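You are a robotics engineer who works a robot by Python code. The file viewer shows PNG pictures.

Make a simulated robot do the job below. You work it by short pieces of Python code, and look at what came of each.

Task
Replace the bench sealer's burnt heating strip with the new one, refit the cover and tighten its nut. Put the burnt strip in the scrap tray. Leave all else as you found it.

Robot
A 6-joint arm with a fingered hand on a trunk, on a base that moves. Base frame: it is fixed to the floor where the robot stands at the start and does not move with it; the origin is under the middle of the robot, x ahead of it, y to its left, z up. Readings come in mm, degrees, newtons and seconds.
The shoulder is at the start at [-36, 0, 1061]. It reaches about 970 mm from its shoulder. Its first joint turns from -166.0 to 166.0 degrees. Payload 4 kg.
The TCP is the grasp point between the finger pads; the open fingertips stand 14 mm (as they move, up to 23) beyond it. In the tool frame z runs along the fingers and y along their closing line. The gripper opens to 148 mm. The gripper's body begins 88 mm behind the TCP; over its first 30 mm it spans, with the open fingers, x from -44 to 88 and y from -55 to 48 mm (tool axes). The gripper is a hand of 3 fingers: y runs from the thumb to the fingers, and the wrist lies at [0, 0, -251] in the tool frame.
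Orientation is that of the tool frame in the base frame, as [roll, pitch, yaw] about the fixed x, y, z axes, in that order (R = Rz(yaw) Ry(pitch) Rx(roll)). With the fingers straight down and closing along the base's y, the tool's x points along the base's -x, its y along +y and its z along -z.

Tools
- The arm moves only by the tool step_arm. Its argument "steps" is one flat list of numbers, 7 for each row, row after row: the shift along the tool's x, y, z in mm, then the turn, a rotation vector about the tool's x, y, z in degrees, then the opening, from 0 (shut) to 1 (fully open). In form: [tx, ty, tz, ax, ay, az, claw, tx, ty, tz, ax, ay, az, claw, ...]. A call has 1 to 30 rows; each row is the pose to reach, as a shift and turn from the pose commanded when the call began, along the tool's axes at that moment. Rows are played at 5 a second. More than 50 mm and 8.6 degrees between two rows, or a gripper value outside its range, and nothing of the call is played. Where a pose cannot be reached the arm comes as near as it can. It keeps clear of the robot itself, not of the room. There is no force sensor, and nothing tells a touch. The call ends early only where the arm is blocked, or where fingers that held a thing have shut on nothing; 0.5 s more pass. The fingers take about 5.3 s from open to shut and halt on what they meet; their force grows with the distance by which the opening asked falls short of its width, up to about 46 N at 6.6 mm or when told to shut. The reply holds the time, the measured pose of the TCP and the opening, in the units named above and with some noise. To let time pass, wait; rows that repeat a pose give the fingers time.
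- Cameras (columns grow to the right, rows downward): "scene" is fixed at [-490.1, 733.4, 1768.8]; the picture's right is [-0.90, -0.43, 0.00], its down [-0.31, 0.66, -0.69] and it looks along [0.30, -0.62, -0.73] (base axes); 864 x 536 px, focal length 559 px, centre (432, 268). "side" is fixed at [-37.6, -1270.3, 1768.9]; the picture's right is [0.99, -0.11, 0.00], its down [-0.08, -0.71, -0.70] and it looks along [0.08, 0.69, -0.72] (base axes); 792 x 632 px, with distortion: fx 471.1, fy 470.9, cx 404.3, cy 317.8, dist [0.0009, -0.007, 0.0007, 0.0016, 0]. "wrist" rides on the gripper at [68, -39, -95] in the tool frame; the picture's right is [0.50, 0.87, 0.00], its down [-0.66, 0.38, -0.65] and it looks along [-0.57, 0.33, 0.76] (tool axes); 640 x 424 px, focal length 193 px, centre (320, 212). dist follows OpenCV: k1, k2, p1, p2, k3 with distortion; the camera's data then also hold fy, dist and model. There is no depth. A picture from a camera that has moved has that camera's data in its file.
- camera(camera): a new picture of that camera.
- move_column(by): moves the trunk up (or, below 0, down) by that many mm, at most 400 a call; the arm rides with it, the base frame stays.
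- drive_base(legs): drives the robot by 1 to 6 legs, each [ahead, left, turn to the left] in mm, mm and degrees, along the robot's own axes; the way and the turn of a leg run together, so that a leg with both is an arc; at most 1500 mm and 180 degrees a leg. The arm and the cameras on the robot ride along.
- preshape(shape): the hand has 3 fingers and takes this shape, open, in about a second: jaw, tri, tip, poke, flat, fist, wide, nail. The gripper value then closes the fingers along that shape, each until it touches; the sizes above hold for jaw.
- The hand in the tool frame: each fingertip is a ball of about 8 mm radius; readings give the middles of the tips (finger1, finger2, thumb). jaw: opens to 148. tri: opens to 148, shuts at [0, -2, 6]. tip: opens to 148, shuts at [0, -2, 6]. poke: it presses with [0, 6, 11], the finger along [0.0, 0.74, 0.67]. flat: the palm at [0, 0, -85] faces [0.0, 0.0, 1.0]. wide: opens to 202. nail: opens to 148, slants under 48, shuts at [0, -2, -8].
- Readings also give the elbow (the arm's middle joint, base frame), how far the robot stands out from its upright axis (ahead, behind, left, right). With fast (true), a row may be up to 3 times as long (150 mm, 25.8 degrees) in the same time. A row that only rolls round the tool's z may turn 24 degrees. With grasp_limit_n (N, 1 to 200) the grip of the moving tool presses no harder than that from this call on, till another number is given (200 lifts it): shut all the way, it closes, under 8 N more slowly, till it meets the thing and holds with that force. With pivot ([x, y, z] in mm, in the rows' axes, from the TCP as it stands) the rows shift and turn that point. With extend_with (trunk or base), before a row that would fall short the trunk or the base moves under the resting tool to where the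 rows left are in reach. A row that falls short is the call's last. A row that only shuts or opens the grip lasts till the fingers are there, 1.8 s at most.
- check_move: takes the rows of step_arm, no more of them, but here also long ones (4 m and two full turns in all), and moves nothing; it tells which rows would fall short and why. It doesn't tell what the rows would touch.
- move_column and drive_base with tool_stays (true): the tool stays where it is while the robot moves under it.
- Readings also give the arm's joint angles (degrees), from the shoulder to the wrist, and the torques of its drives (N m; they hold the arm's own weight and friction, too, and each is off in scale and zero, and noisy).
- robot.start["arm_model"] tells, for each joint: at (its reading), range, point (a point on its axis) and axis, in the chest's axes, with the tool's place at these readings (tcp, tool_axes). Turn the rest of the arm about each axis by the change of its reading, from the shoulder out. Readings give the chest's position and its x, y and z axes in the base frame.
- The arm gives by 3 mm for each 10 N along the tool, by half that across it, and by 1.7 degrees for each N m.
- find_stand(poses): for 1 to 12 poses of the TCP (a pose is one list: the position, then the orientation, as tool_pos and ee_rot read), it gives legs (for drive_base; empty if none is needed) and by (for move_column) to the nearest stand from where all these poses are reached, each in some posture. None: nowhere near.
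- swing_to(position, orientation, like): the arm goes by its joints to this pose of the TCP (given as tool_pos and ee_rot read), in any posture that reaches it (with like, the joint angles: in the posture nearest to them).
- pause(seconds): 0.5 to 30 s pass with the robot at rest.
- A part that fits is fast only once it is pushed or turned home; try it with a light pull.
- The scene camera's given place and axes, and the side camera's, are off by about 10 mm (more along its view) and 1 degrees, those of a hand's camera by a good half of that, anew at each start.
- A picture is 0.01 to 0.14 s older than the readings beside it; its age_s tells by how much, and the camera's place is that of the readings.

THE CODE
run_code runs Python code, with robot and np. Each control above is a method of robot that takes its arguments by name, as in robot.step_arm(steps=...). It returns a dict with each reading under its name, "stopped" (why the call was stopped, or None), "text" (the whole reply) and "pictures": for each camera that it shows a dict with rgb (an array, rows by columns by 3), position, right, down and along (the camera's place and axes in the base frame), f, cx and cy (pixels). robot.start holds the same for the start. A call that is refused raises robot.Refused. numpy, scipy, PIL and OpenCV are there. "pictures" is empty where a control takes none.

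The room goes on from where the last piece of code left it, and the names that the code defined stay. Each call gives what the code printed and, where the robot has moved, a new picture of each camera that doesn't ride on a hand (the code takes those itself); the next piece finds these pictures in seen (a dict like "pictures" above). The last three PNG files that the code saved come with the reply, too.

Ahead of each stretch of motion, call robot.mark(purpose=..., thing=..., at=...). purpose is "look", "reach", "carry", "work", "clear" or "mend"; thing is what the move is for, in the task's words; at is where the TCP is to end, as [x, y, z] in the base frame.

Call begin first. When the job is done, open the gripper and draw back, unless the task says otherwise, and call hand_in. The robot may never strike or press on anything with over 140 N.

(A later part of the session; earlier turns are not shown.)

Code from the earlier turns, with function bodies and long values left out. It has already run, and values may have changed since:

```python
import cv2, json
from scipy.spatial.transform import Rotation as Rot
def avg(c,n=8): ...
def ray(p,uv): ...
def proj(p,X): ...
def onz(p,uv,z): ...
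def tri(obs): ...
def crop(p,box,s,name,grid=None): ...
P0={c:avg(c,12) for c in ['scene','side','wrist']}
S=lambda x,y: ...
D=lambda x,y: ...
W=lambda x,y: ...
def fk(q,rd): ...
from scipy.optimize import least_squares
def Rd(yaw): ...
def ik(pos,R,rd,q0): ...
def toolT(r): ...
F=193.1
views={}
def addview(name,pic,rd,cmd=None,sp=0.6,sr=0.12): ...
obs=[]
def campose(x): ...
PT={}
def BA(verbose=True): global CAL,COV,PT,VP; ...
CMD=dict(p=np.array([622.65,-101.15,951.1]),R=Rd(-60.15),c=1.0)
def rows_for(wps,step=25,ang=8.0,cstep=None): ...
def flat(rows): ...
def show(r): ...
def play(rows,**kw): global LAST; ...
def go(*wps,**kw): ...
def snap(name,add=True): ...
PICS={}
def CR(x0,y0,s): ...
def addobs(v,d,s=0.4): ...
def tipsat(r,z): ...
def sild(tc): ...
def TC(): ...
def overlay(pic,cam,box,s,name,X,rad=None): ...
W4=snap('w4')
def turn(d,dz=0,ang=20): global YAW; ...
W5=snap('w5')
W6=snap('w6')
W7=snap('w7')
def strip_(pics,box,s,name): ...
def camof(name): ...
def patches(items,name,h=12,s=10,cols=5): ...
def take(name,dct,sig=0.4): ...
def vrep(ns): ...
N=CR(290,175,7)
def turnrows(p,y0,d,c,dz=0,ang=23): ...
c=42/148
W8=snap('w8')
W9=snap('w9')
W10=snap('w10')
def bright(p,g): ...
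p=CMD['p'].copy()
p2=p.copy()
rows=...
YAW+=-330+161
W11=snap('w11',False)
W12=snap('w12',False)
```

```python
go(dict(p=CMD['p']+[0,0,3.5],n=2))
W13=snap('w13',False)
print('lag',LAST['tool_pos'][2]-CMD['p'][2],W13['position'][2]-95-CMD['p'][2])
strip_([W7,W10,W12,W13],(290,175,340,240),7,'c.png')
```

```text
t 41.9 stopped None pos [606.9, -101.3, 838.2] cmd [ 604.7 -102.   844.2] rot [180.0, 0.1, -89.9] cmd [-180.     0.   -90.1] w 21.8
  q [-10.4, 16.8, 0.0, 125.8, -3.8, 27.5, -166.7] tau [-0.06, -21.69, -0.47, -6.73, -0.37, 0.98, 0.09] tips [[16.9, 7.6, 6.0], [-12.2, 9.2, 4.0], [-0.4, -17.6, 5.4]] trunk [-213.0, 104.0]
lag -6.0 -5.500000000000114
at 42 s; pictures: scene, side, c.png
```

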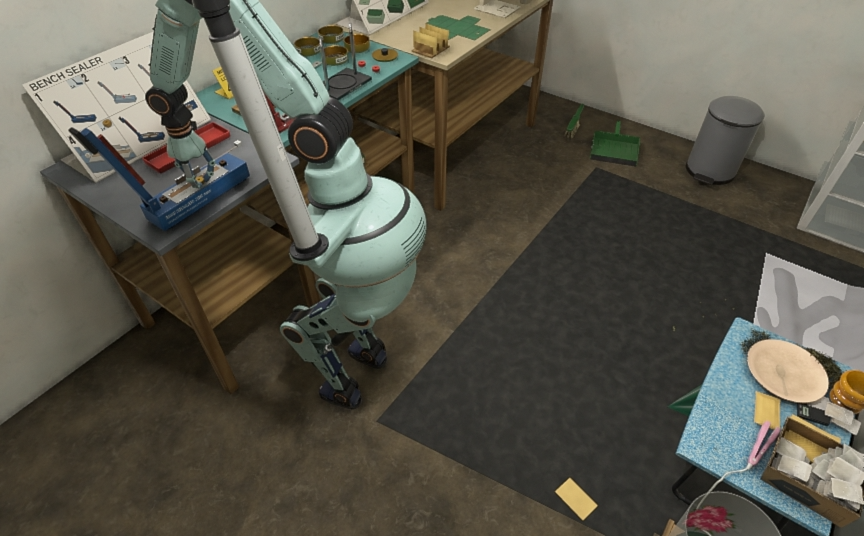

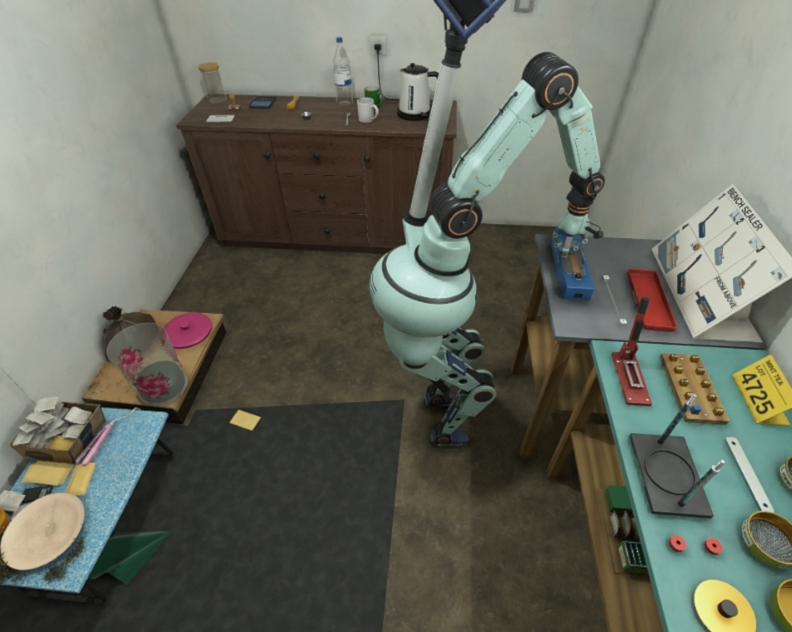

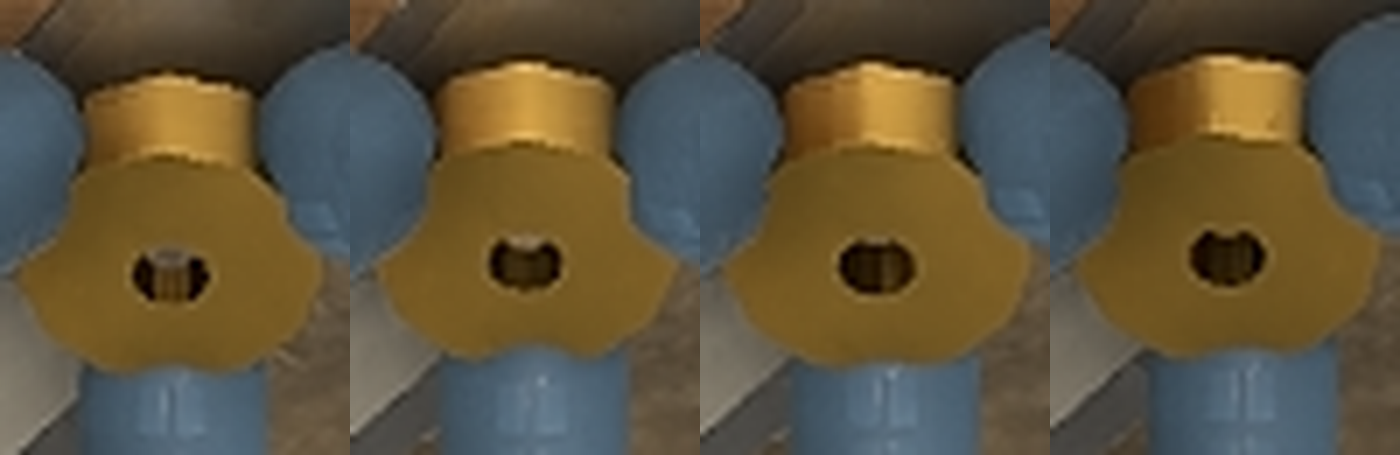

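```python
for n in ['w11','w12','w13']: addview(n,*PICS[n])
patches([('w12',k) for k in ['oldB','hole_-y','win_far_-y','win_near_-y','tabA']]+[('w13',k) for k in ['oldB','hole_-y','win_far_-y','win_near_-y','tabA']]+[('w11',k) for k in ['oldB','oldA','hole_-y','tabA','win_near_+y']],'a.png')
strip_([bright(p,.6) for p in [W10,W11,W12,W13]],(306,205,324,223),18,'b.png')
Pn={c:avg(c,12) for c in ['scene','side']}
def shift(a,b,box):
    f=lambda p:cv2.cvtColor(p['rgb'][box[1]:box[3],box[0]:box[2]],cv2.COLOR_RGB2GRAY).astype(np.float32)
    Wm=np.eye(2,3,dtype=np.float32);cc,Wm=cv2.findTransformECC(f(a),f(b),Wm,cv2.MOTION_TRANSLATION,(3,100,1e-6),None,1);return round(cc,3),Wm[:,2].round(2)
print(shift(P0['side'],Pn['side'],(558,280,600,305)),shift(P0['scene'],Pn['scene'],(135,195,185,235)),shift(P0['scene'],Pn['scene'],(66,124,110,165)),shift(P0['scene'],Pn['scene'],(225,150,255,185)))
strip_([W10,W13],(160,0,560,320),2,'c.png')
```

```text
w11 [ 605.9 -104.3  837. ] [ 607.5 -104.8  836.2] [179.85   0.44 101.34] [179.9, 0.4, 101.2]
w12 [ 606.9 -101.7  838.4] [ 606.2 -101.2  837.7] [-1.7988e+02 -7.0000e-02 -8.9900e+01] [180.0, 0.0, -89.9]
w13 [ 606.9 -101.3  838.2] [ 605.7 -101.1  838.7] [ 1.7993e+02 -1.0000e-02 -8.9930e+01] [180.0, 0.1, -89.9]
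(0.828, array([-0.5,  0.4], dtype=float32)) (0.903, array([0.07, 0.02], dtype=float32)) (0.979, array([-0.01, -0.04], dtype=float32)) (0.984, array([ 0.  , -0.15], dtype=float32))
at 42 s; pictures: a.png, b.png, c.png
```

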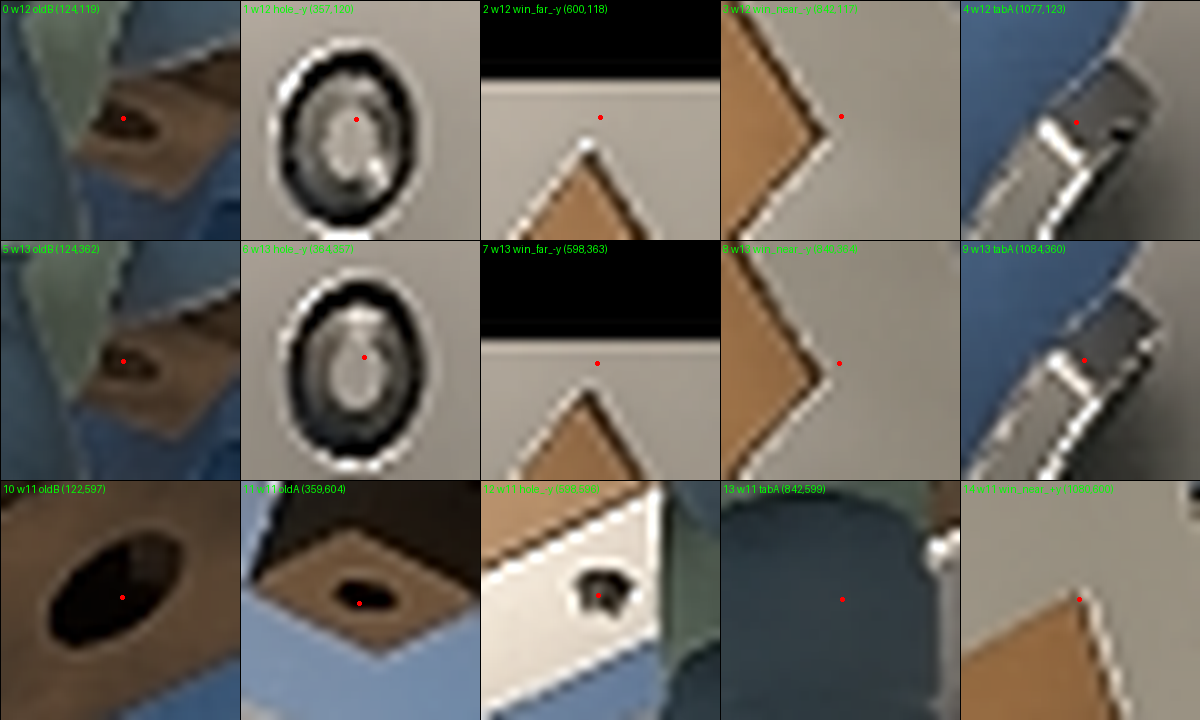

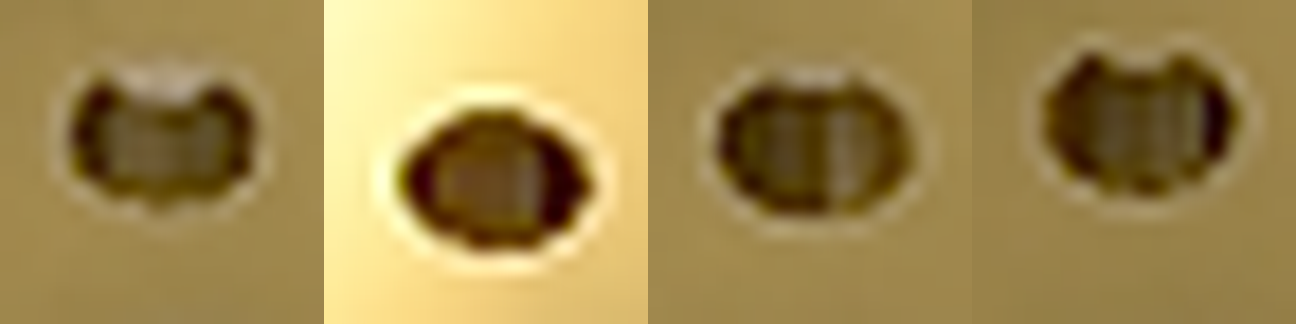

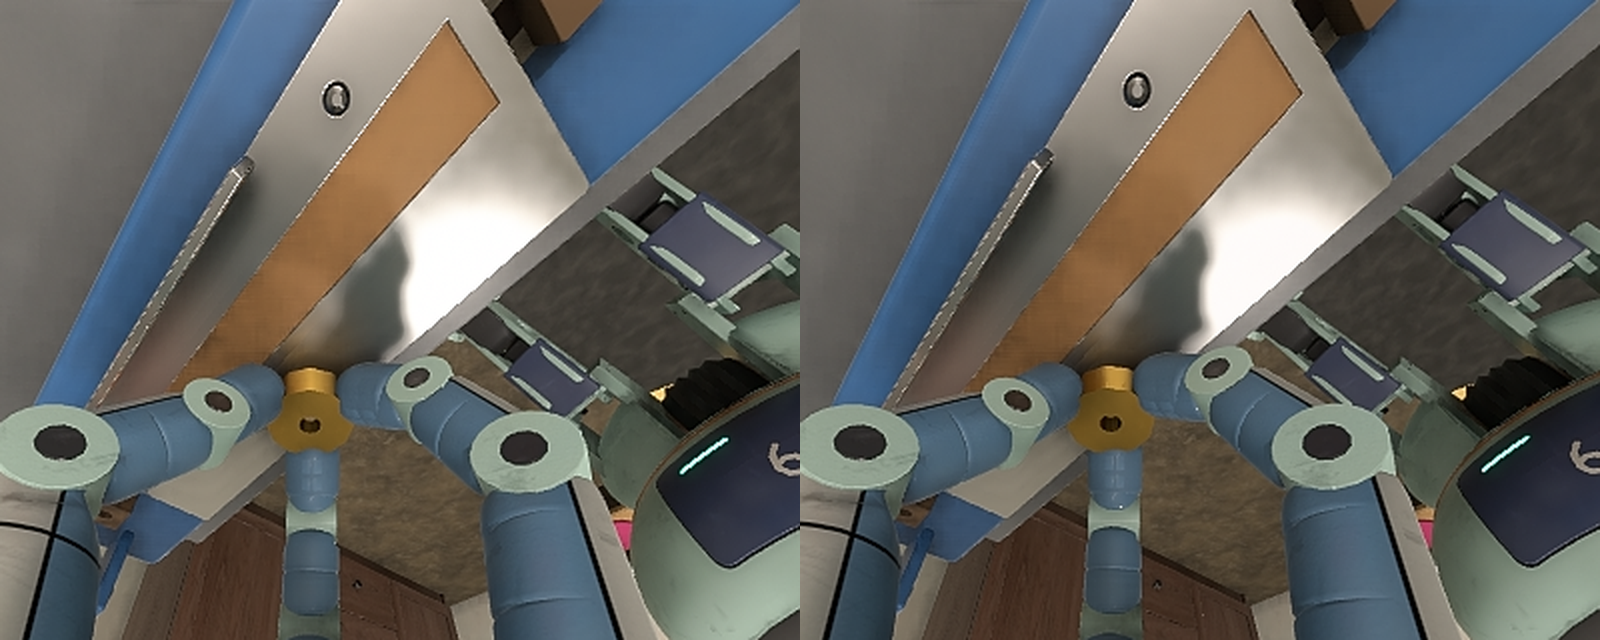

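```python
NUTXY=np.array([604.7,-102.2])
def stroke_off(zrel,zgrip,lift=3.4):
    global YAW
    p=np.r_[CMD['p'][:2],zrel];p2=np.r_[NUTXY,zgrip]
    rows=[(p,Rd(YAW),0.0),(p,Rd(YAW),c),(p2,Rd(YAW-8),c)]+turnrows(p2,YAW-8,-322,c)+[(p2,Rd(YAW-330),0.0)]
    play(rows);YAW-=330
    turn(330,lift,23.6)
stroke_off(839.2,838.4)
W14=snap('w14',False)
print('lag',LAST['tool_pos'][2]-CMD['p'][2],W14['position'][2]-95-CMD['p'][2])
strip_([W7,W10,W12,W14],(290,175,340,240),7,'c.png')
strip_([W10,W14],(160,0,560,320),2,'b.png')
```

```text
t 48.2 stopped None pos [604.4, -103.2, 837.5] cmd [ 604.7 -102.2  838.4] rot [179.9, 0.0, -60.0] cmd [180.    0.  -60.1] w 22.1
  q [-10.2, 17.0, 0.0, 125.8, -3.8, 27.4, 163.3] tau [-0.13, -16.21, -0.42, -5.5, -0.24, 0.11, 0.14] tips [[15.8, 9.0, 4.6], [-12.6, 8.0, 4.8], [-0.4, -17.6, 5.4]] trunk [-213.0, 104.0]
t 51.5 stopped None pos [606.0, -101.8, 839.6] cmd [ 604.7 -102.2  841.8] rot [-180.0, -0.2, -89.8] cmd [-180.     0.   -90.1] w 22.1
  q [-10.5, 16.9, 0.0, 125.6, -4.3, 27.7, -166.2] tau [1.13, -18.94, -0.48, -5.25, -0.86, 0.72, 0.12] tips [[17.7, 5.9, 5.3], [-9.8, 10.7, 4.1], [-0.4, -17.6, 5.4]] trunk [-213.0, 104.0]
lag -2.199999999999932 -2.8999999999999773
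at 51 s; pictures: scene, side, c.png, b.png
```

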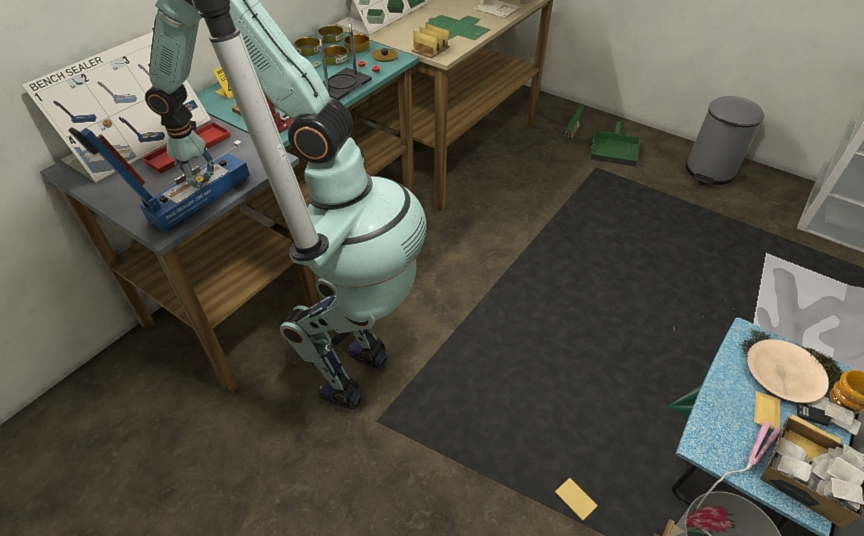

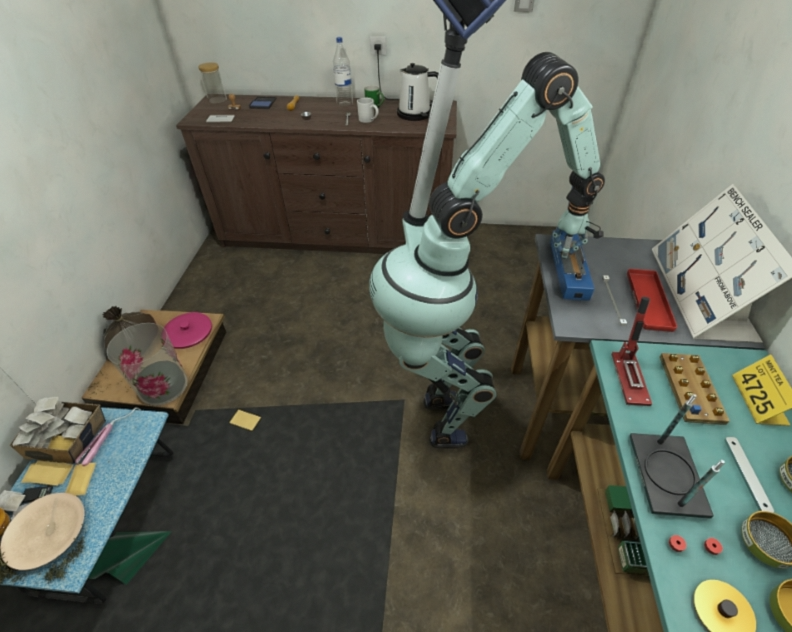

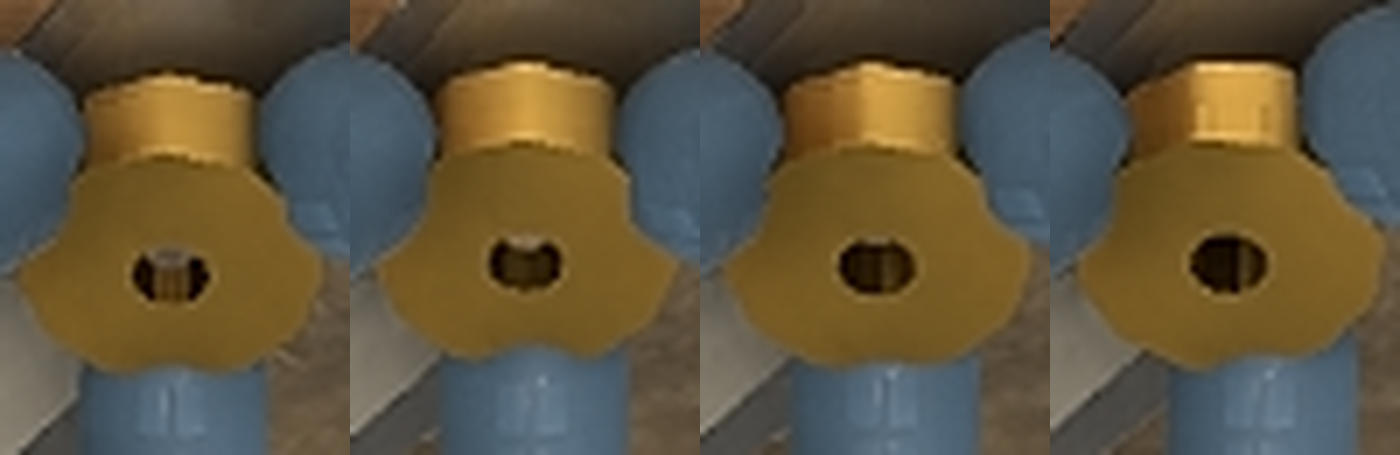

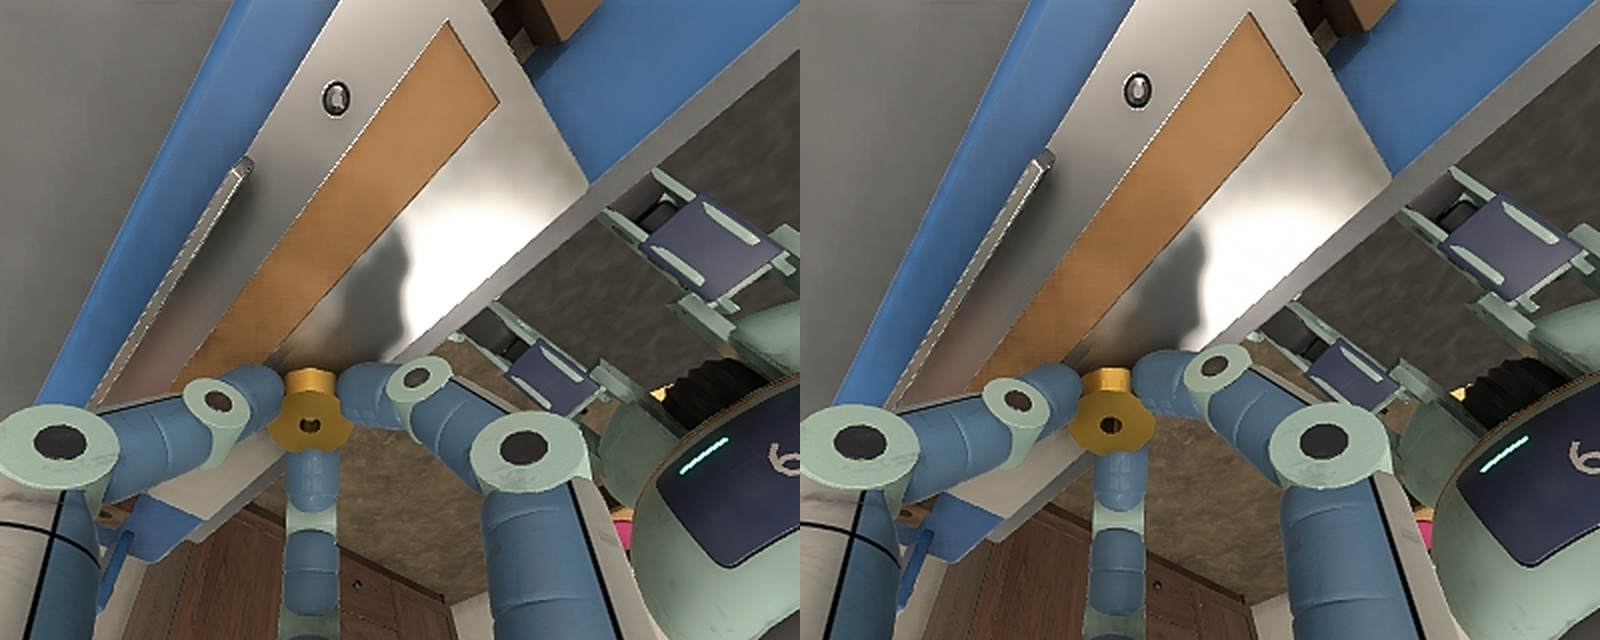

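```python
take('a.png',{0:(123,124),1:(347,138),2:(587,143),3:(829,137),4:(1065,145),5:(124,364),6:(357,370),7:(587,383),8:(826,378),9:(1077,381),10:(116,589),11:(365,596),12:(603,589),14:(1085,586)})
addview('w14',*PICS['w14'])
def track(v0,v1,k,h=10):
    uv0=[o[2] for o in obs if o[0]==v0 and o[1]==k][0];g=proj(camof(v1),PT[k])
    return trk(views[v0]['pic'],views[v1]['pic'],uv0,g,h)
def trk(a,b,uv0,g=None,h=10):
    f=lambda p:cv2.cvtColor(p['rgb'],cv2.COLOR_RGB2GRAY)
    uv0=np.array(uv0,float);g=uv0 if g is None else np.array(g,float)
    q,st,er=cv2.calcOpticalFlowPyrLK(f(a),f(b),np.float32([[uv0-.5]]),np.float32([[g-.5]]),winSize=(2*h+1,2*h+1),maxLevel=1,flags=cv2.OPTFLOW_USE_INITIAL_FLOW,criteria=(3,100,1e-3))
    return q[0,0].astype(float)+.5
for k in ['oldB','hole_-y','win_far_-y','win_near_-y','tabA']:
    obs.append(('w14',k,track('w13','w14',k,4 if k=='oldB' else 10),0.4))
import time;t=time.time();BA(False);print(time.time()-t)
vrep(['w%d'%i for i in range(3,15)])
M=CR(306,205,18)
NUV={'w4':M(152,168),'w5':M(490-324,187),'w6':M(803-648,181),'w7':M(1123-972,168),'w8':M(505-324,153),'w9':M(810-648,158),'w10':M(163,137),'w11':M(495-324,181),'w12':M(815-648,145),'w13':M(1140-972,124)}
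NUV['w14']=N(178,263)
def nutz(n,uv):
    o,d=ray(VP[n],uv);t=((PT['nut'][:2]-o[:2])@d[:2])/(d[:2]@d[:2]);return (o+d*t).round(1)
for n,uv in NUV.items(): print(n,nutz(n,uv))
```

```text
w14 [ 606.  -101.8  839.6] [ 606.7 -101.   838.6] [-179.97   -0.2   -89.89] [-180.0, -0.2, -89.8]
cost 109.0 n 306 cam [ 2.83 -4.9   7.99 -0.27  0.32 -0.08] +- [0.28 0.34 0.52 0.1  0.11 0.09]
6.911500930786133
w3 [ 606.7 -104.4  839.8] [ 1.7997e+02 -1.2000e-01 -6.0060e+01] minus cmd [ 1.6 -1.8 -1.2] [-0.11 -0.03  0.09]
w4 [ 606.3 -103.6  835.3] [179.96  -0.18 -60.09] minus cmd [ 1.6 -1.6 -1.7] [-0.17 -0.05  0.06]
w5 [ 606.2 -104.   835.1] [ 1.7969e+02 -1.0000e-02  5.0030e+01] minus cmd [ 1.5 -2.1 -1.9] [-0.19 -0.24  0.18]
w6 [ 607.1 -104.3  835.6] [-1.7992e+02 -7.0000e-02  1.6001e+02] minus cmd [ 2.5 -2.3 -2.6] [-0.05  0.09  0.16]
w7 [ 606.6 -103.5  836.2] [ 1.7991e+02 -3.0000e-02 -9.2290e+01] minus cmd [ 1.9 -1.6 -3.3] [-0.03  0.09 -0.14]
w8 [ 605.5 -104.1  837. ] [1.7972e+02 1.1000e-01 3.0070e+01] minus cmd [ 0.8 -2.2 -2.8] [-0.3  -0.04  0.22]
w9 [ 606.8 -104.5  837.6] [-1.7997e+02  1.5000e-01  1.2015e+02] minus cmd [ 2.2 -2.6 -2.7] [-0.15 -0.05  0.3 ]
w10 [ 606.6 -102.9  838. ] [-1.7988e+02  7.0000e-02 -8.9820e+01] minus cmd [ 1.9 -1.  -3.5] [ 0.07 -0.12  0.33]
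w11 [ 606.6 -104.8  837. ] [179.87   0.42 101.25] minus cmd [ 1.9 -2.9 -2.8] [-0.38 -0.21  0.4 ]
w12 [ 606.5 -102.   837.8] [-1.7993e+02 -3.0000e-02 -8.9900e+01] minus cmd [ 1.8 -0.1 -2.9] [-0.03 -0.07  0.25]
w13 [ 606.3 -101.6  838.4] [ 1.7995e+02  5.0000e-02 -8.9930e+01] minus cmd [ 1.6  0.3 -5.8] [0.05 0.05 0.22]
w14 [ 606.4 -101.6  838.6] [179.99  -0.19 -89.88] minus cmd [ 1.7  0.6 -3.2] [-0.19  0.01  0.27]
w4 [ 606.5 -103.9  835.6]
w5 [ 606.9 -103.9  836.1]
w6 [ 606.6 -104.1  836.7]
w7 [ 606.6 -103.8  836.5]
w8 [ 606.8 -104.   836.9]
w9 [ 606.6 -103.8  837.6]
w10 [ 606.6 -103.9  837.3]
w11 [ 606.7 -103.7  838.4]
w12 [ 606.7 -103.8  838.4]
w13 [ 606.7 -103.8  838.5]
w14 [ 606.8 -103.8  839.3]
at 51 s; pictures: none, as the robot has not moved
```

```python
def pnp(name,ob,sig=0.4):
    v=views[name];cp,cR=CAL
    def mk(y):
        Rt=Rot.from_rotvec(np.radians(y[3:])).as_matrix()@v['R'];R_=Rt@cR
        return dict(position=v['p']+y[:3]+Rt@cp,right=R_[:,0],down=R_[:,1],along=R_[:,2],f=F,cx=320.,cy=212.,rgb=v['pic']['rgb'],tp=v['p']+y[:3],tR=Rt)
    def f(y):
        c_=mk(y);return np.concatenate([y/([.6]*3+[.1]*3)]+[(proj(c_,PT[k] if isinstance(k,str) else k)-uv)/sig for k,uv in ob])
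    s=least_squares(f,np.zeros(6),loss='soft_l1',f_scale=2);VP[name]=mk(s.x);print(name,'pnp cost',round(2*s.cost,1),s.x.round(2));return VP[name]
TOT=1318;NV=15
def after_stroke():
    global NV
    n='w%d'%NV;NV+=1;pic=snap(n)
    pnp(n,[(k,track('w14',n,k,4 if k=='oldB' else 10)) for k in ['oldB','hole_-y','win_far_-y','win_near_-y','tabA']])
    g=cv2.cvtColor(pic['rgb'],cv2.COLOR_RGB2GRAY).astype(float)[203:223,306:325];wgt=np.clip((np.median(g)*0.8-g),0,8);yy,xx=np.mgrid[203:223,306:325]+.5
    uv=np.array([(wgt*xx).sum(),(wgt*yy).sum()])/wgt.sum();X=nutz(n,uv);vrep([n])
    ex=X[2]-(835.6+TOT/360);print('turns',round(TOT/360,2),'bore',uv.round(1),'nut',X,'excess',round(ex,2));return ex,n
for i in range(2):
    zr=837.0+TOT/360
    p=np.r_[CMD['p'][:2],zr-0.3];p2=np.r_[NUTXY,zr-1.2]
    rows=[(p,Rd(YAW),0.0),(p,Rd(YAW),c),(p2,Rd(YAW-8),c)]+turnrows(p2,YAW-8,-322,c)+[(p2,Rd(YAW-330),0.0)]
    play(rows,grasp_limit_n=22);YAW-=330
    turn(330,3.4,23.6);TOT+=330
    ex,n=after_stroke()
    if ex>0.8: break
strip_([PICS[k][0] for k in list(PICS)[-4:]],(290,175,340,240),7,'c.png')
```

```text
t 57.6 stopped None pos [605.9, -103.4, 838.3] cmd [ 604.7 -102.2  839.5] rot [-179.8, -0.1, -60.1] cmd [180.    0.  -60.1] w 21.5
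  q [-10.2, 16.8, 0.0, 125.9, -3.9, 27.3, 163.4] tau [0.08, -16.25, -0.37, -4.59, -0.32, 0.27, 0.1] tips [[15.8, 9.8, 4.7], [-15.3, 7.8, 4.7], [-0.3, -17.7, 6.0]] trunk [-213.0, 104.0]
t 60.9 stopped None pos [606.1, -101.6, 843.1] cmd [ 604.7 -102.2  842.9] rot [-179.8, 0.0, -89.8] cmd [-180.     0.   -90.1] w 21.1
  q [-10.3, 16.2, 0.0, 125.7, -3.9, 28.0, -166.8] tau [0.72, -15.34, -0.26, -3.47, -0.4, 0.79, 0.1] tips [[18.2, 8.8, 5.9], [-12.7, 8.8, 4.4], [-0.1, -17.1, 6.3]] trunk [-213.0, 104.0]
w15 [ 606.1 -101.6  843.1] [ 605.4 -101.6  842.7] [-179.86    0.    -89.94] [-179.8, 0.0, -89.8]
w15 pnp cost 9.1 [ 0.82 -0.46 -0.09 -0.03  0.   -0.12]
w15 [ 606.6 -102.1  842.8] [-1.7983e+02 -3.0000e-02 -8.9990e+01] minus cmd [ 1.9  0.1 -0. ] [-0.03 -0.17  0.16]
turns 4.58 bore [316.4 211.5] nut [ 606.2 -104.1  841.9] excess 1.72
at 61 s; pictures: scene, side, c.png
```

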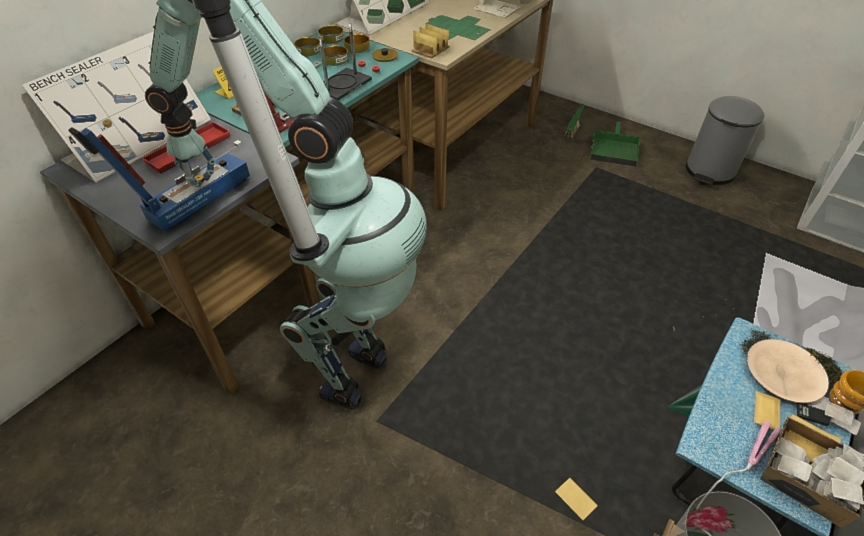

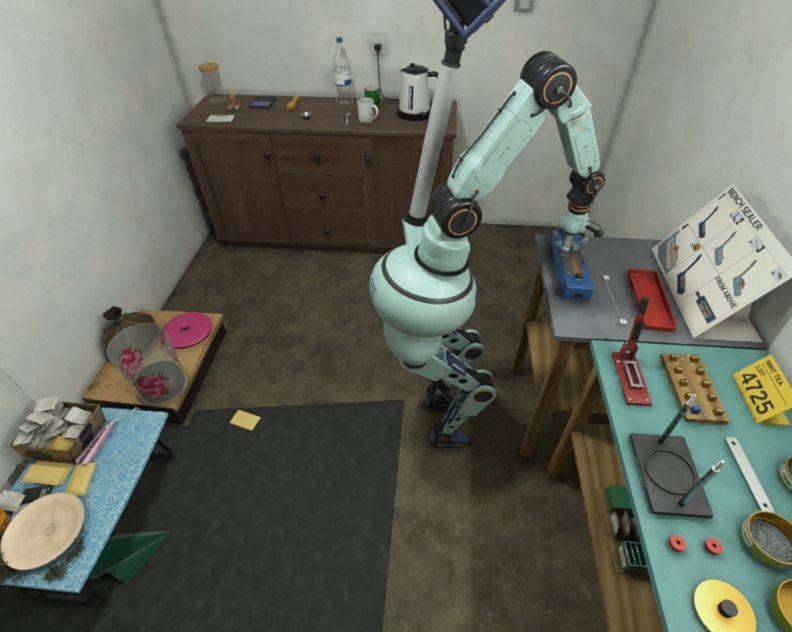

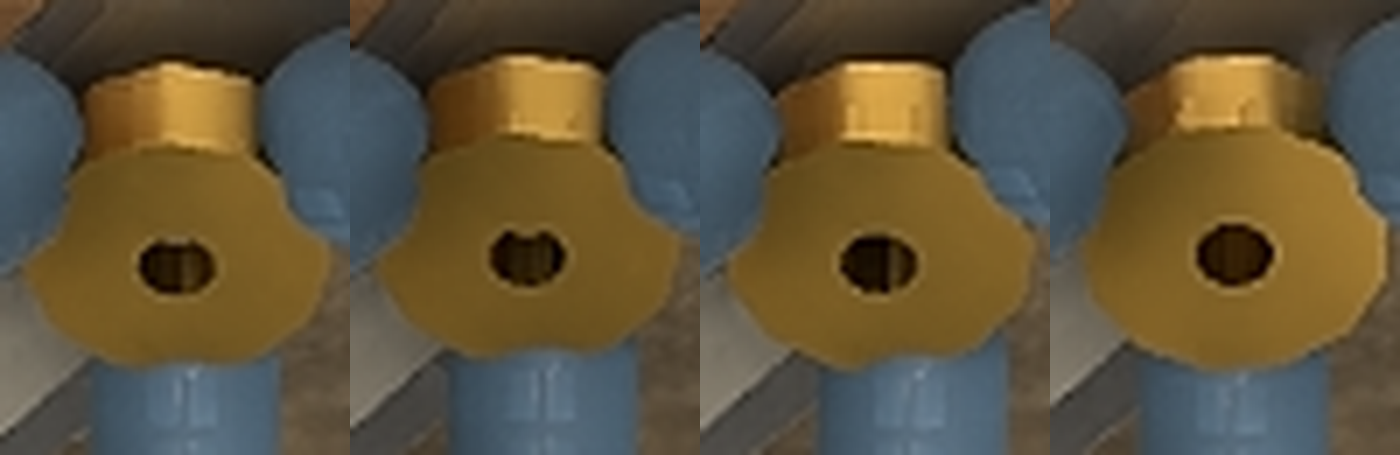

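```python
O=(PT['oldA']+PT['oldB'])/2;V=PT['oldB']-PT['oldA'];V[2]=0;V/=np.linalg.norm(V);U=np.array([V[1],-V[0],0]);O[2]=0
def uv2(u,v,z): return O+u*U+v*V+np.array([0,0,z])
def touv(X): X=np.array(X)-O;return np.array([X@U,X@V,X[2]])
print(np.degrees(np.arctan2(V[1],V[0])),{k:touv(PT[k]).round(1) for k in PT})
robot.mark(purpose='carry',thing='cover nut',at=[586,-329,779])
p=CMD['p'].copy();NP=uv2(-5,-225,0)
go(dict(p=p+[0,0,15],step=5),dict(p=p+[-2,-15,32],yaw=-94,step=25),dict(p=NP+[3,25,868],yaw=-131,step=35),dict(p=NP+[0,0,840],yaw=-135,step=30),dict(p=NP+[0,0,795],step=20))
W16=snap('w16')
crop(W16,(0,0,640,424),2,'c.png',20)
```

```text
79.28415378455617 {'newA': array([ 118.6, -238.5,  772.7]), 'newB': array([110.9, -39. , 773.1]), 'oldA': array([ -0. , -99.6, 828.4]), 'oldB': array([  0. ,  99.6, 828.4]), 'nut': array([-2.710e+01,  1.000e-01,  8.354e+02]), 'bodyTop_near_-y': array([ -40.6, -147.6,  816.1]), 'bodyTop_far_-y': array([  40.3, -148.2,  814.7]), 'bodyTop_near_+y': array([-40.8, 146.4, 816.1]), 'bodyBot_near_-y': array([ -40.3, -146.7,  768.4]), 'table_near_-y': array([ -82.3, -301.2,  758.4]), 'table_near_+y': array([-85.8, 195.9, 766.3]), 'tray_near_-y': array([ 172.3, -257.5,  782.7]), 'tray_far_-y': array([ 259.4, -260. ,  782.3]), 'tray_far_+y': array([273. ,  -5.1, 782.5]), 'tray_near_+y': array([187. ,  -1.5, 780.2]), 'cov_near_-y': array([-38.4, -87.3, 820.4]), 'cov_near_+y': array([-38. ,  87. , 820.3]), 'hole_-y': array([ 16.9, -59.8, 820.2]), 'hole_+y': array([ 17. ,  59.7, 820.3]), 'cov_far_+y': array([ 25.7,  86.9, 820.2]), 'cov_far_-y': array([ 25.6, -87.3, 820.3]), 'win_far_+y': array([  9. ,  81.7, 820.2]), 'win_near_+y': array([ -9.1,  81.7, 820.1]), 'win_far_-y': array([  9.1, -81.8, 820.1]), 'win_near_-y': array([ -9.1, -81.7, 820.3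]), 'A1': array([  7.8, -91.7, 828.4]), 'A2': array([   7.6, -107.3,  828.5]), 'A3': array([  -7.8, -107.4,  828.5]), 'A4': array([ -7.9, -91.8, 828.4]), 'B1': array([  7.8, 107.3, 828.5]), 'B2': array([  7.8,  92.4, 828.4]), 'B3': array([ -7.8,  91.8, 828.4]), 'B4': array([ -7.9, 107.4, 828.4]), 'tabA': array([ 24.3, -39.4, 838.3]), 'tabB': array([ 24.3,  39.4, 838.1])}
t 64.3 stopped None pos [586.5, -329.5, 795.6] cmd [ 586.4 -329.2  795. ] rot [-179.8, -0.1, -134.9] cmd [-180.    0. -135.] w 21.0
  q [23.1, 24.3, 0.0, 124.4, 10.0, 22.3, -167.2] tau [0.73, -17.44, -0.45, -4.13, -0.11, -0.05, 0.07] tips [[14.7, 9.3, 4.3], [-15.7, 8.9, 5.9], [-0.3, -18.0, 4.9]] trunk [-213.0, 104.0]
w16 [ 586.5 -329.5  795.6] [ 588.  -328.4  795.9] [-1.7982e+02 -1.2000e-01 -1.3491e+02] [-179.8, -0.1, -134.9]
at 64 s; pictures: scene, side, c.png
```

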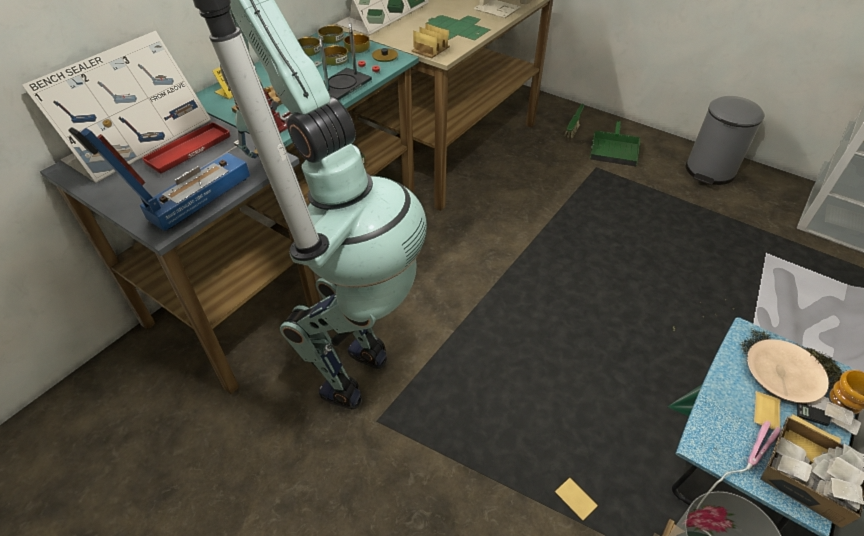

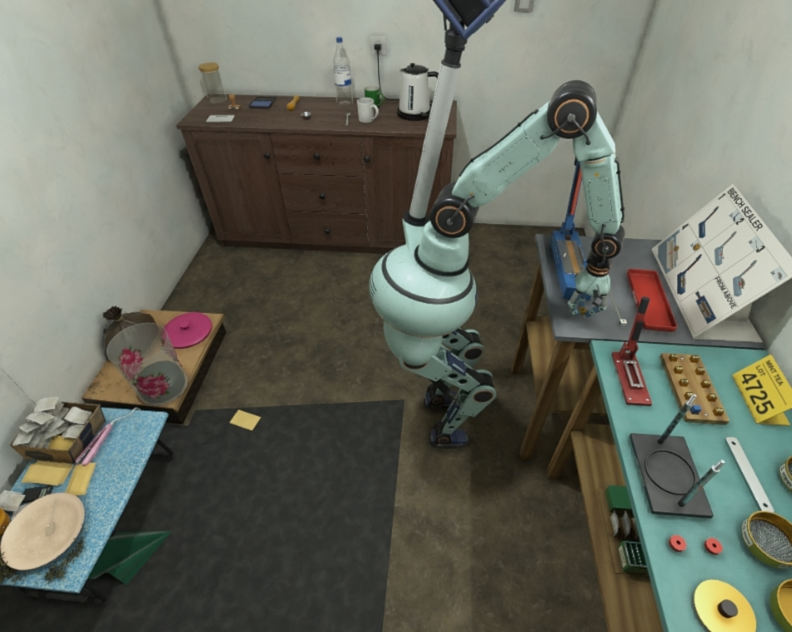

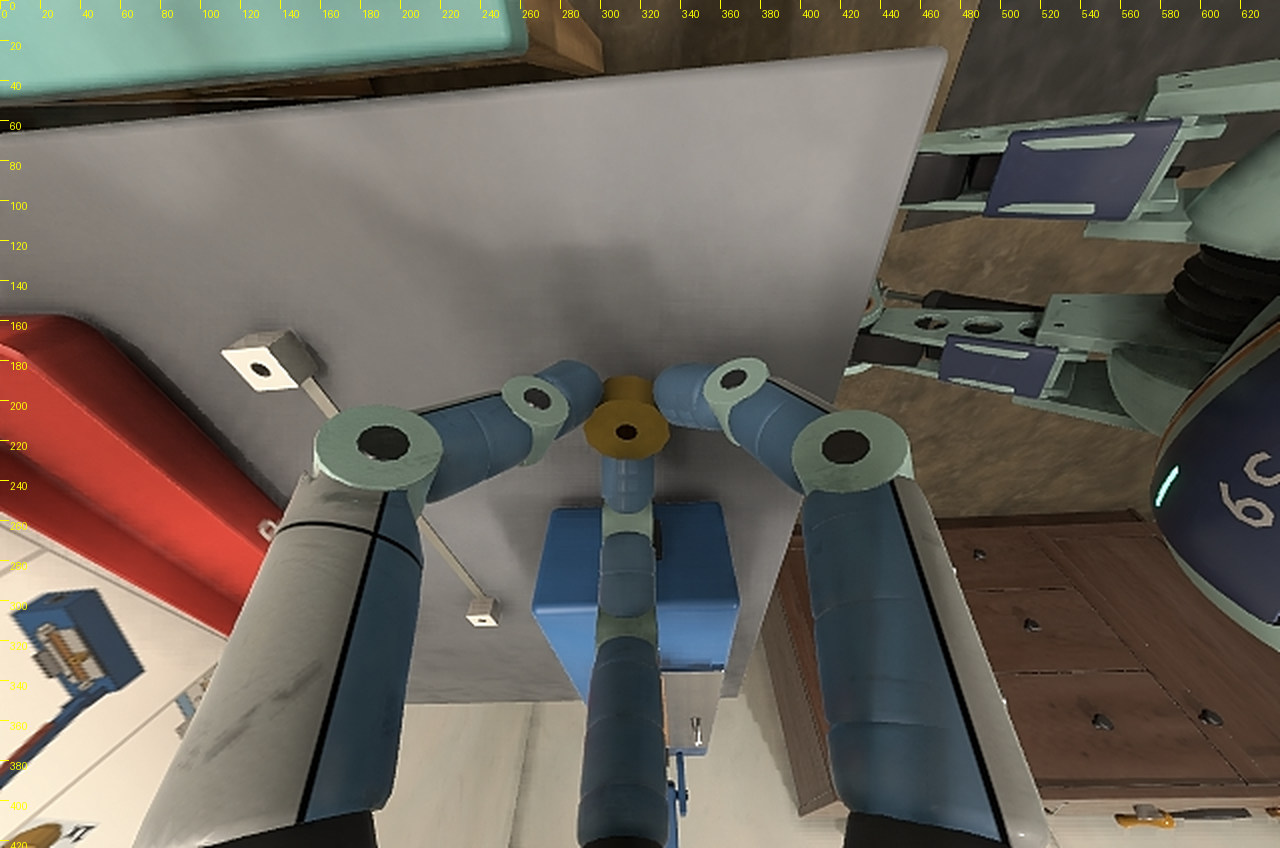

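```python
crop(W16,(100,150,180,220),12,'a.png',10)
patches([('w16',k) for k in ['newA','newB','table_near_-y','table_near_+y','cov_near_-y','nut','bodyTop_near_-y','bodyTop_far_-y']]+[('w5','table_near_-y'),('w6','table_near_+y'),('w1','table_near_-y'),('w1','table_near_+y')],'b.png')
strip_([W4,PICS['w15'][0],W16],(290,175,340,240),8,'c.png')
```

```text
at 64 s; pictures: a.png, b.png, c.png
```

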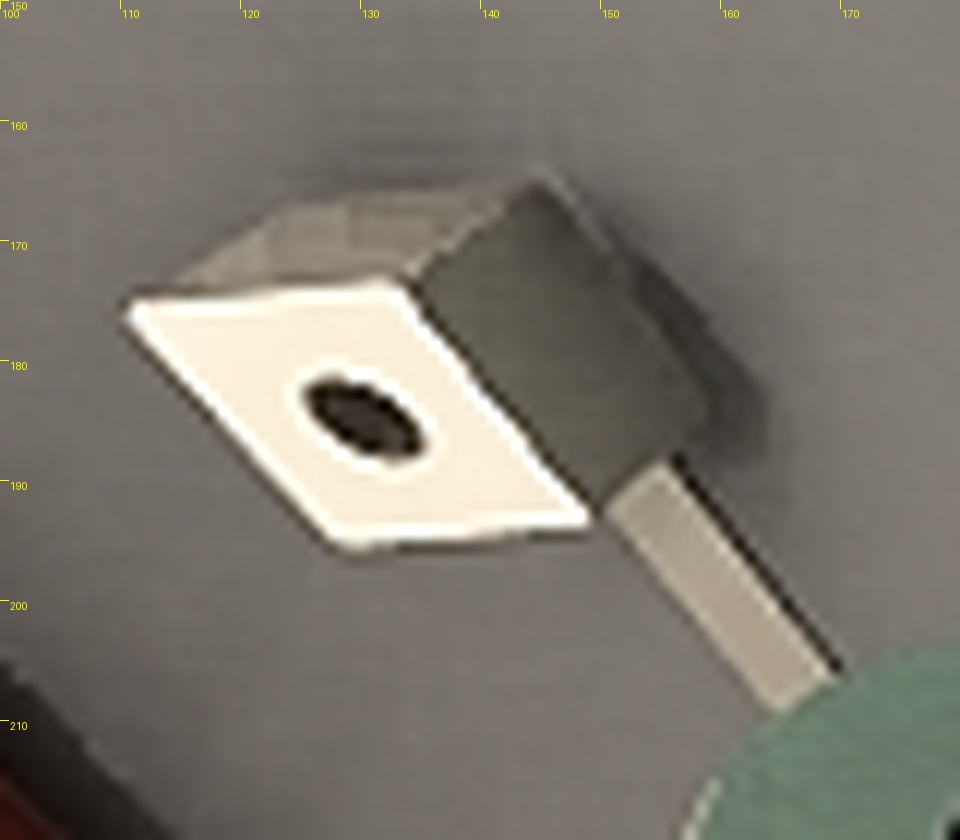

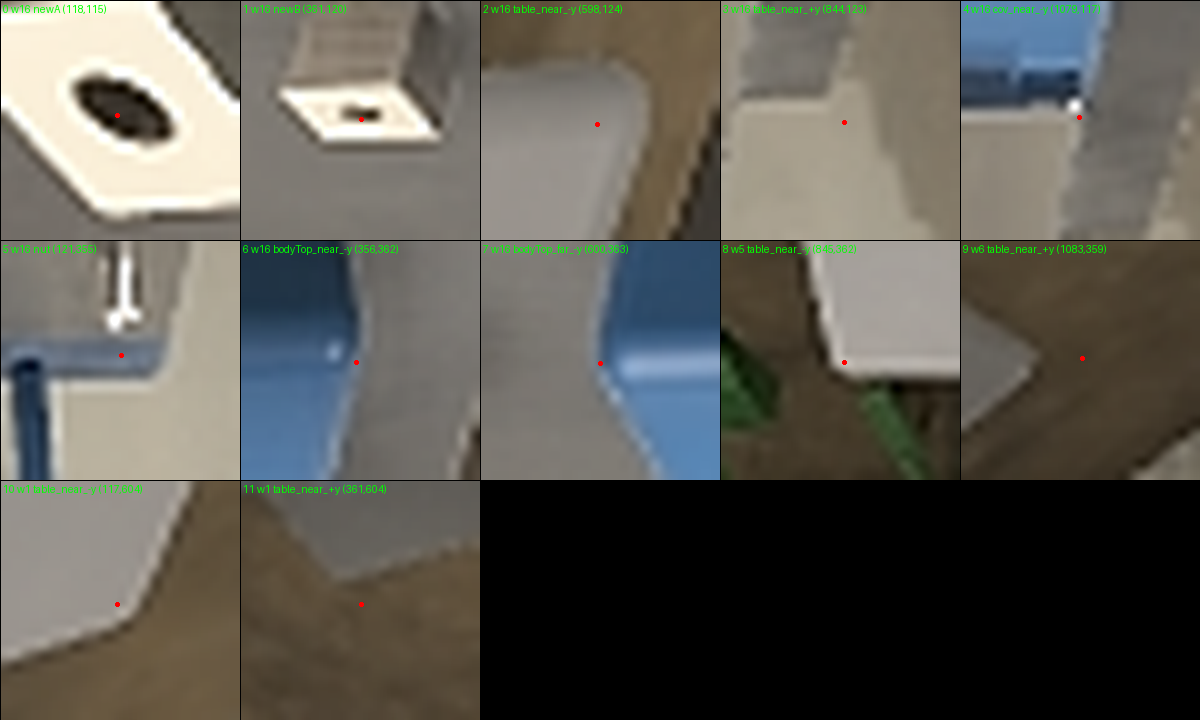

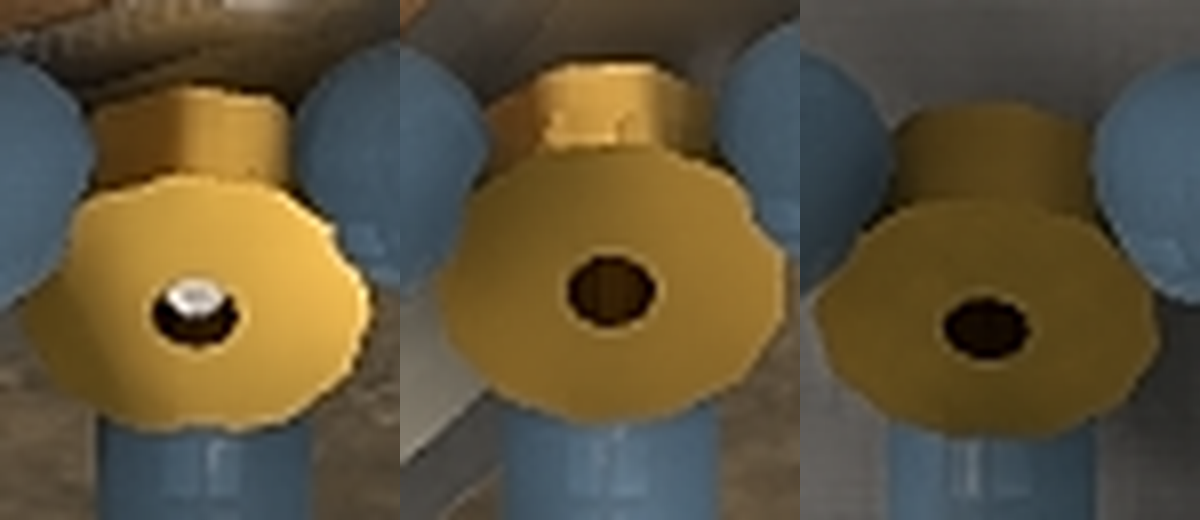

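```python
take('b.png',{0:(124,110),1:(361,114),4:(1082,109)})
take('b.png',{3:(830,94),8:(839,376),9:(1038,358),10:(131,621),11:(334,582)},0.8)
take('b.png',{2:(645,72)},2.0)
obs[:]=[o for o in obs if not(o[0]=='w15')]
BA(False);print({k:touv(PT[k]).round(1) for k in ['newA','newB','table_near_-y','table_near_+y']});vrep(['w16'])
A=CR(100,150,12);c_=VP['w16'];zt=PT['newA'][2]
cs=[onz(c_,A(*q),zt) for q in [(112,303),(402,279),(600,523),(335,554)]]
print([touv(x).round(1) for x in cs])
for dz in [8,9,10,11,12]: print(dz,touv(onz(c_,A(542,178),zt-dz)).round(1),touv(onz(c_,A(718,408),zt-dz)).round(1))
```

```text
cost 113.8 n 324 cam [ 2.84 -4.87  7.86 -0.24  0.31 -0.07] +- [0.26 0.32 0.48 0.08 0.09 0.08]
{'newA': array([ 118.4, -238.6,  772.5]), 'newB': array([111.3, -39.2, 772.6]), 'table_near_-y': array([ -83.6, -302.4,  759.9]), 'table_near_+y': array([-83.6, 202.1, 759.8])}
w16 [ 587.3 -328.8  796. ] [-1.7982e+02 -1.1000e-01 -1.3496e+02] minus cmd [0.9 0.4 1. ] [-0.2  -0.05  0.04]
[array([ 126.6, -246.6,  772.5]), array([ 110.1, -246.9,  772.5]), array([ 109.8, -231. ,  772.5]), array([ 126.6, -230. ,  772.5])]
8 [ 107.  -248.5  764.5] [ 106.4 -233.4  764.5]
9 [ 108.  -248.   763.5] [ 107.4 -232.9  763.5]
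10 [ 109.  -247.6  762.5] [ 108.4 -232.3  762.5]
11 [ 110.  -247.1  761.5] [ 109.4 -231.7  761.5]
12 [ 111.  -246.7  760.5] [ 110.5 -231.1  760.5]
at 64 s; pictures: none, as the robot has not moved
```

```python
go(dict(p=NP+[0,0,779],step=8),dict(p=NP+[0,0,775.0],step=4))
Wn=snap('nut_down',False)
robot.mark(purpose='clear',thing='cover nut',at=[586,-329,850])
go(dict(w=40),dict(p=NP+[0,0,800],step=13))
Wn2=snap('nut_left',False)
TAB=uv2(21.5,0,0)
robot.mark(purpose='reach',thing='cover',at=list((TAB+[0,0,837]).round(0)))
YC=np.degrees(np.arctan2(V[1],V[0]))-180
OFFS=np.array([1.5,-1.0,0])
go(dict(p=NP+[2,8,850],yaw=-133,step=30),dict(p=NP+[15,50,875],yaw=-127,step=30),dict(p=TAB-OFFS+[-4,-15,875],yaw=YC-2,step=35,w=28),dict(p=TAB-OFFS+[0,0,858],yaw=YC,step=15))
W17=snap('w17')
crop(W17,(0,0,640,424),2,'c.png',20)
strip_([W16,Wn,Wn2],(270,150,360,250),5,'b.png')
```

```text
t 66.0 stopped None pos [588.2, -330.5, 775.6] cmd [ 586.4 -329.2  775. ] rot [-179.7, 0.0, -134.9] cmd [-180.    0. -135.] w 21.1
  q [23.0, 27.3, 0.0, 124.1, 11.3, 19.5, -168.5] tau [0.75, -16.07, -0.39, -3.71, -0.13, 0.07, 0.08] tips [[14.7, 9.3, 4.3], [-14.8, 9.2, 5.0], [-0.3, -18.0, 4.9]] trunk [-213.0, 104.0]
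t 67.8 stopped None pos [588.0, -329.5, 799.8] cmd [ 586.4 -329.2  800. ] rot [-179.7, 0.0, -134.9] cmd [-180.    0. -135.] w 41.4
  q [23.2, 23.7, 0.0, 124.4, 9.8, 22.7, -167.1] tau [0.93, -16.51, -0.34, -4.41, -0.21, 0.11, 0.14] tips [[24.6, 14.1, 5.9], [-24.2, 14.7, 5.8], [0.3, -28.0, 5.7]] trunk [-213.0, 104.0]
t 70.4 stopped None pos [652.7, -113.7, 857.3] cmd [ 652.8 -112.   858. ] rot [-179.8, -0.3, -101.0] cmd [-180.     0.  -100.7] w 27.2
  q [-8.1, 18.8, 0.0, 116.6, -3.1, 34.6, -158.7] tau [-0.87, -17.27, -0.45, -5.39, -0.05, -0.04, 0.11] tips [[19.4, 11.0, 6.3], [-19.7, 10.7, 5.8], [-0.6, -22.7, 6.2]] trunk [-213.0, 104.0]
w17 [ 652.7 -113.7  857.3] [ 653.2 -112.9  856.9] [-179.79   -0.36 -100.97] [-179.8, -0.3, -101.0]
at 70 s; pictures: scene, side, c.png, b.png
```

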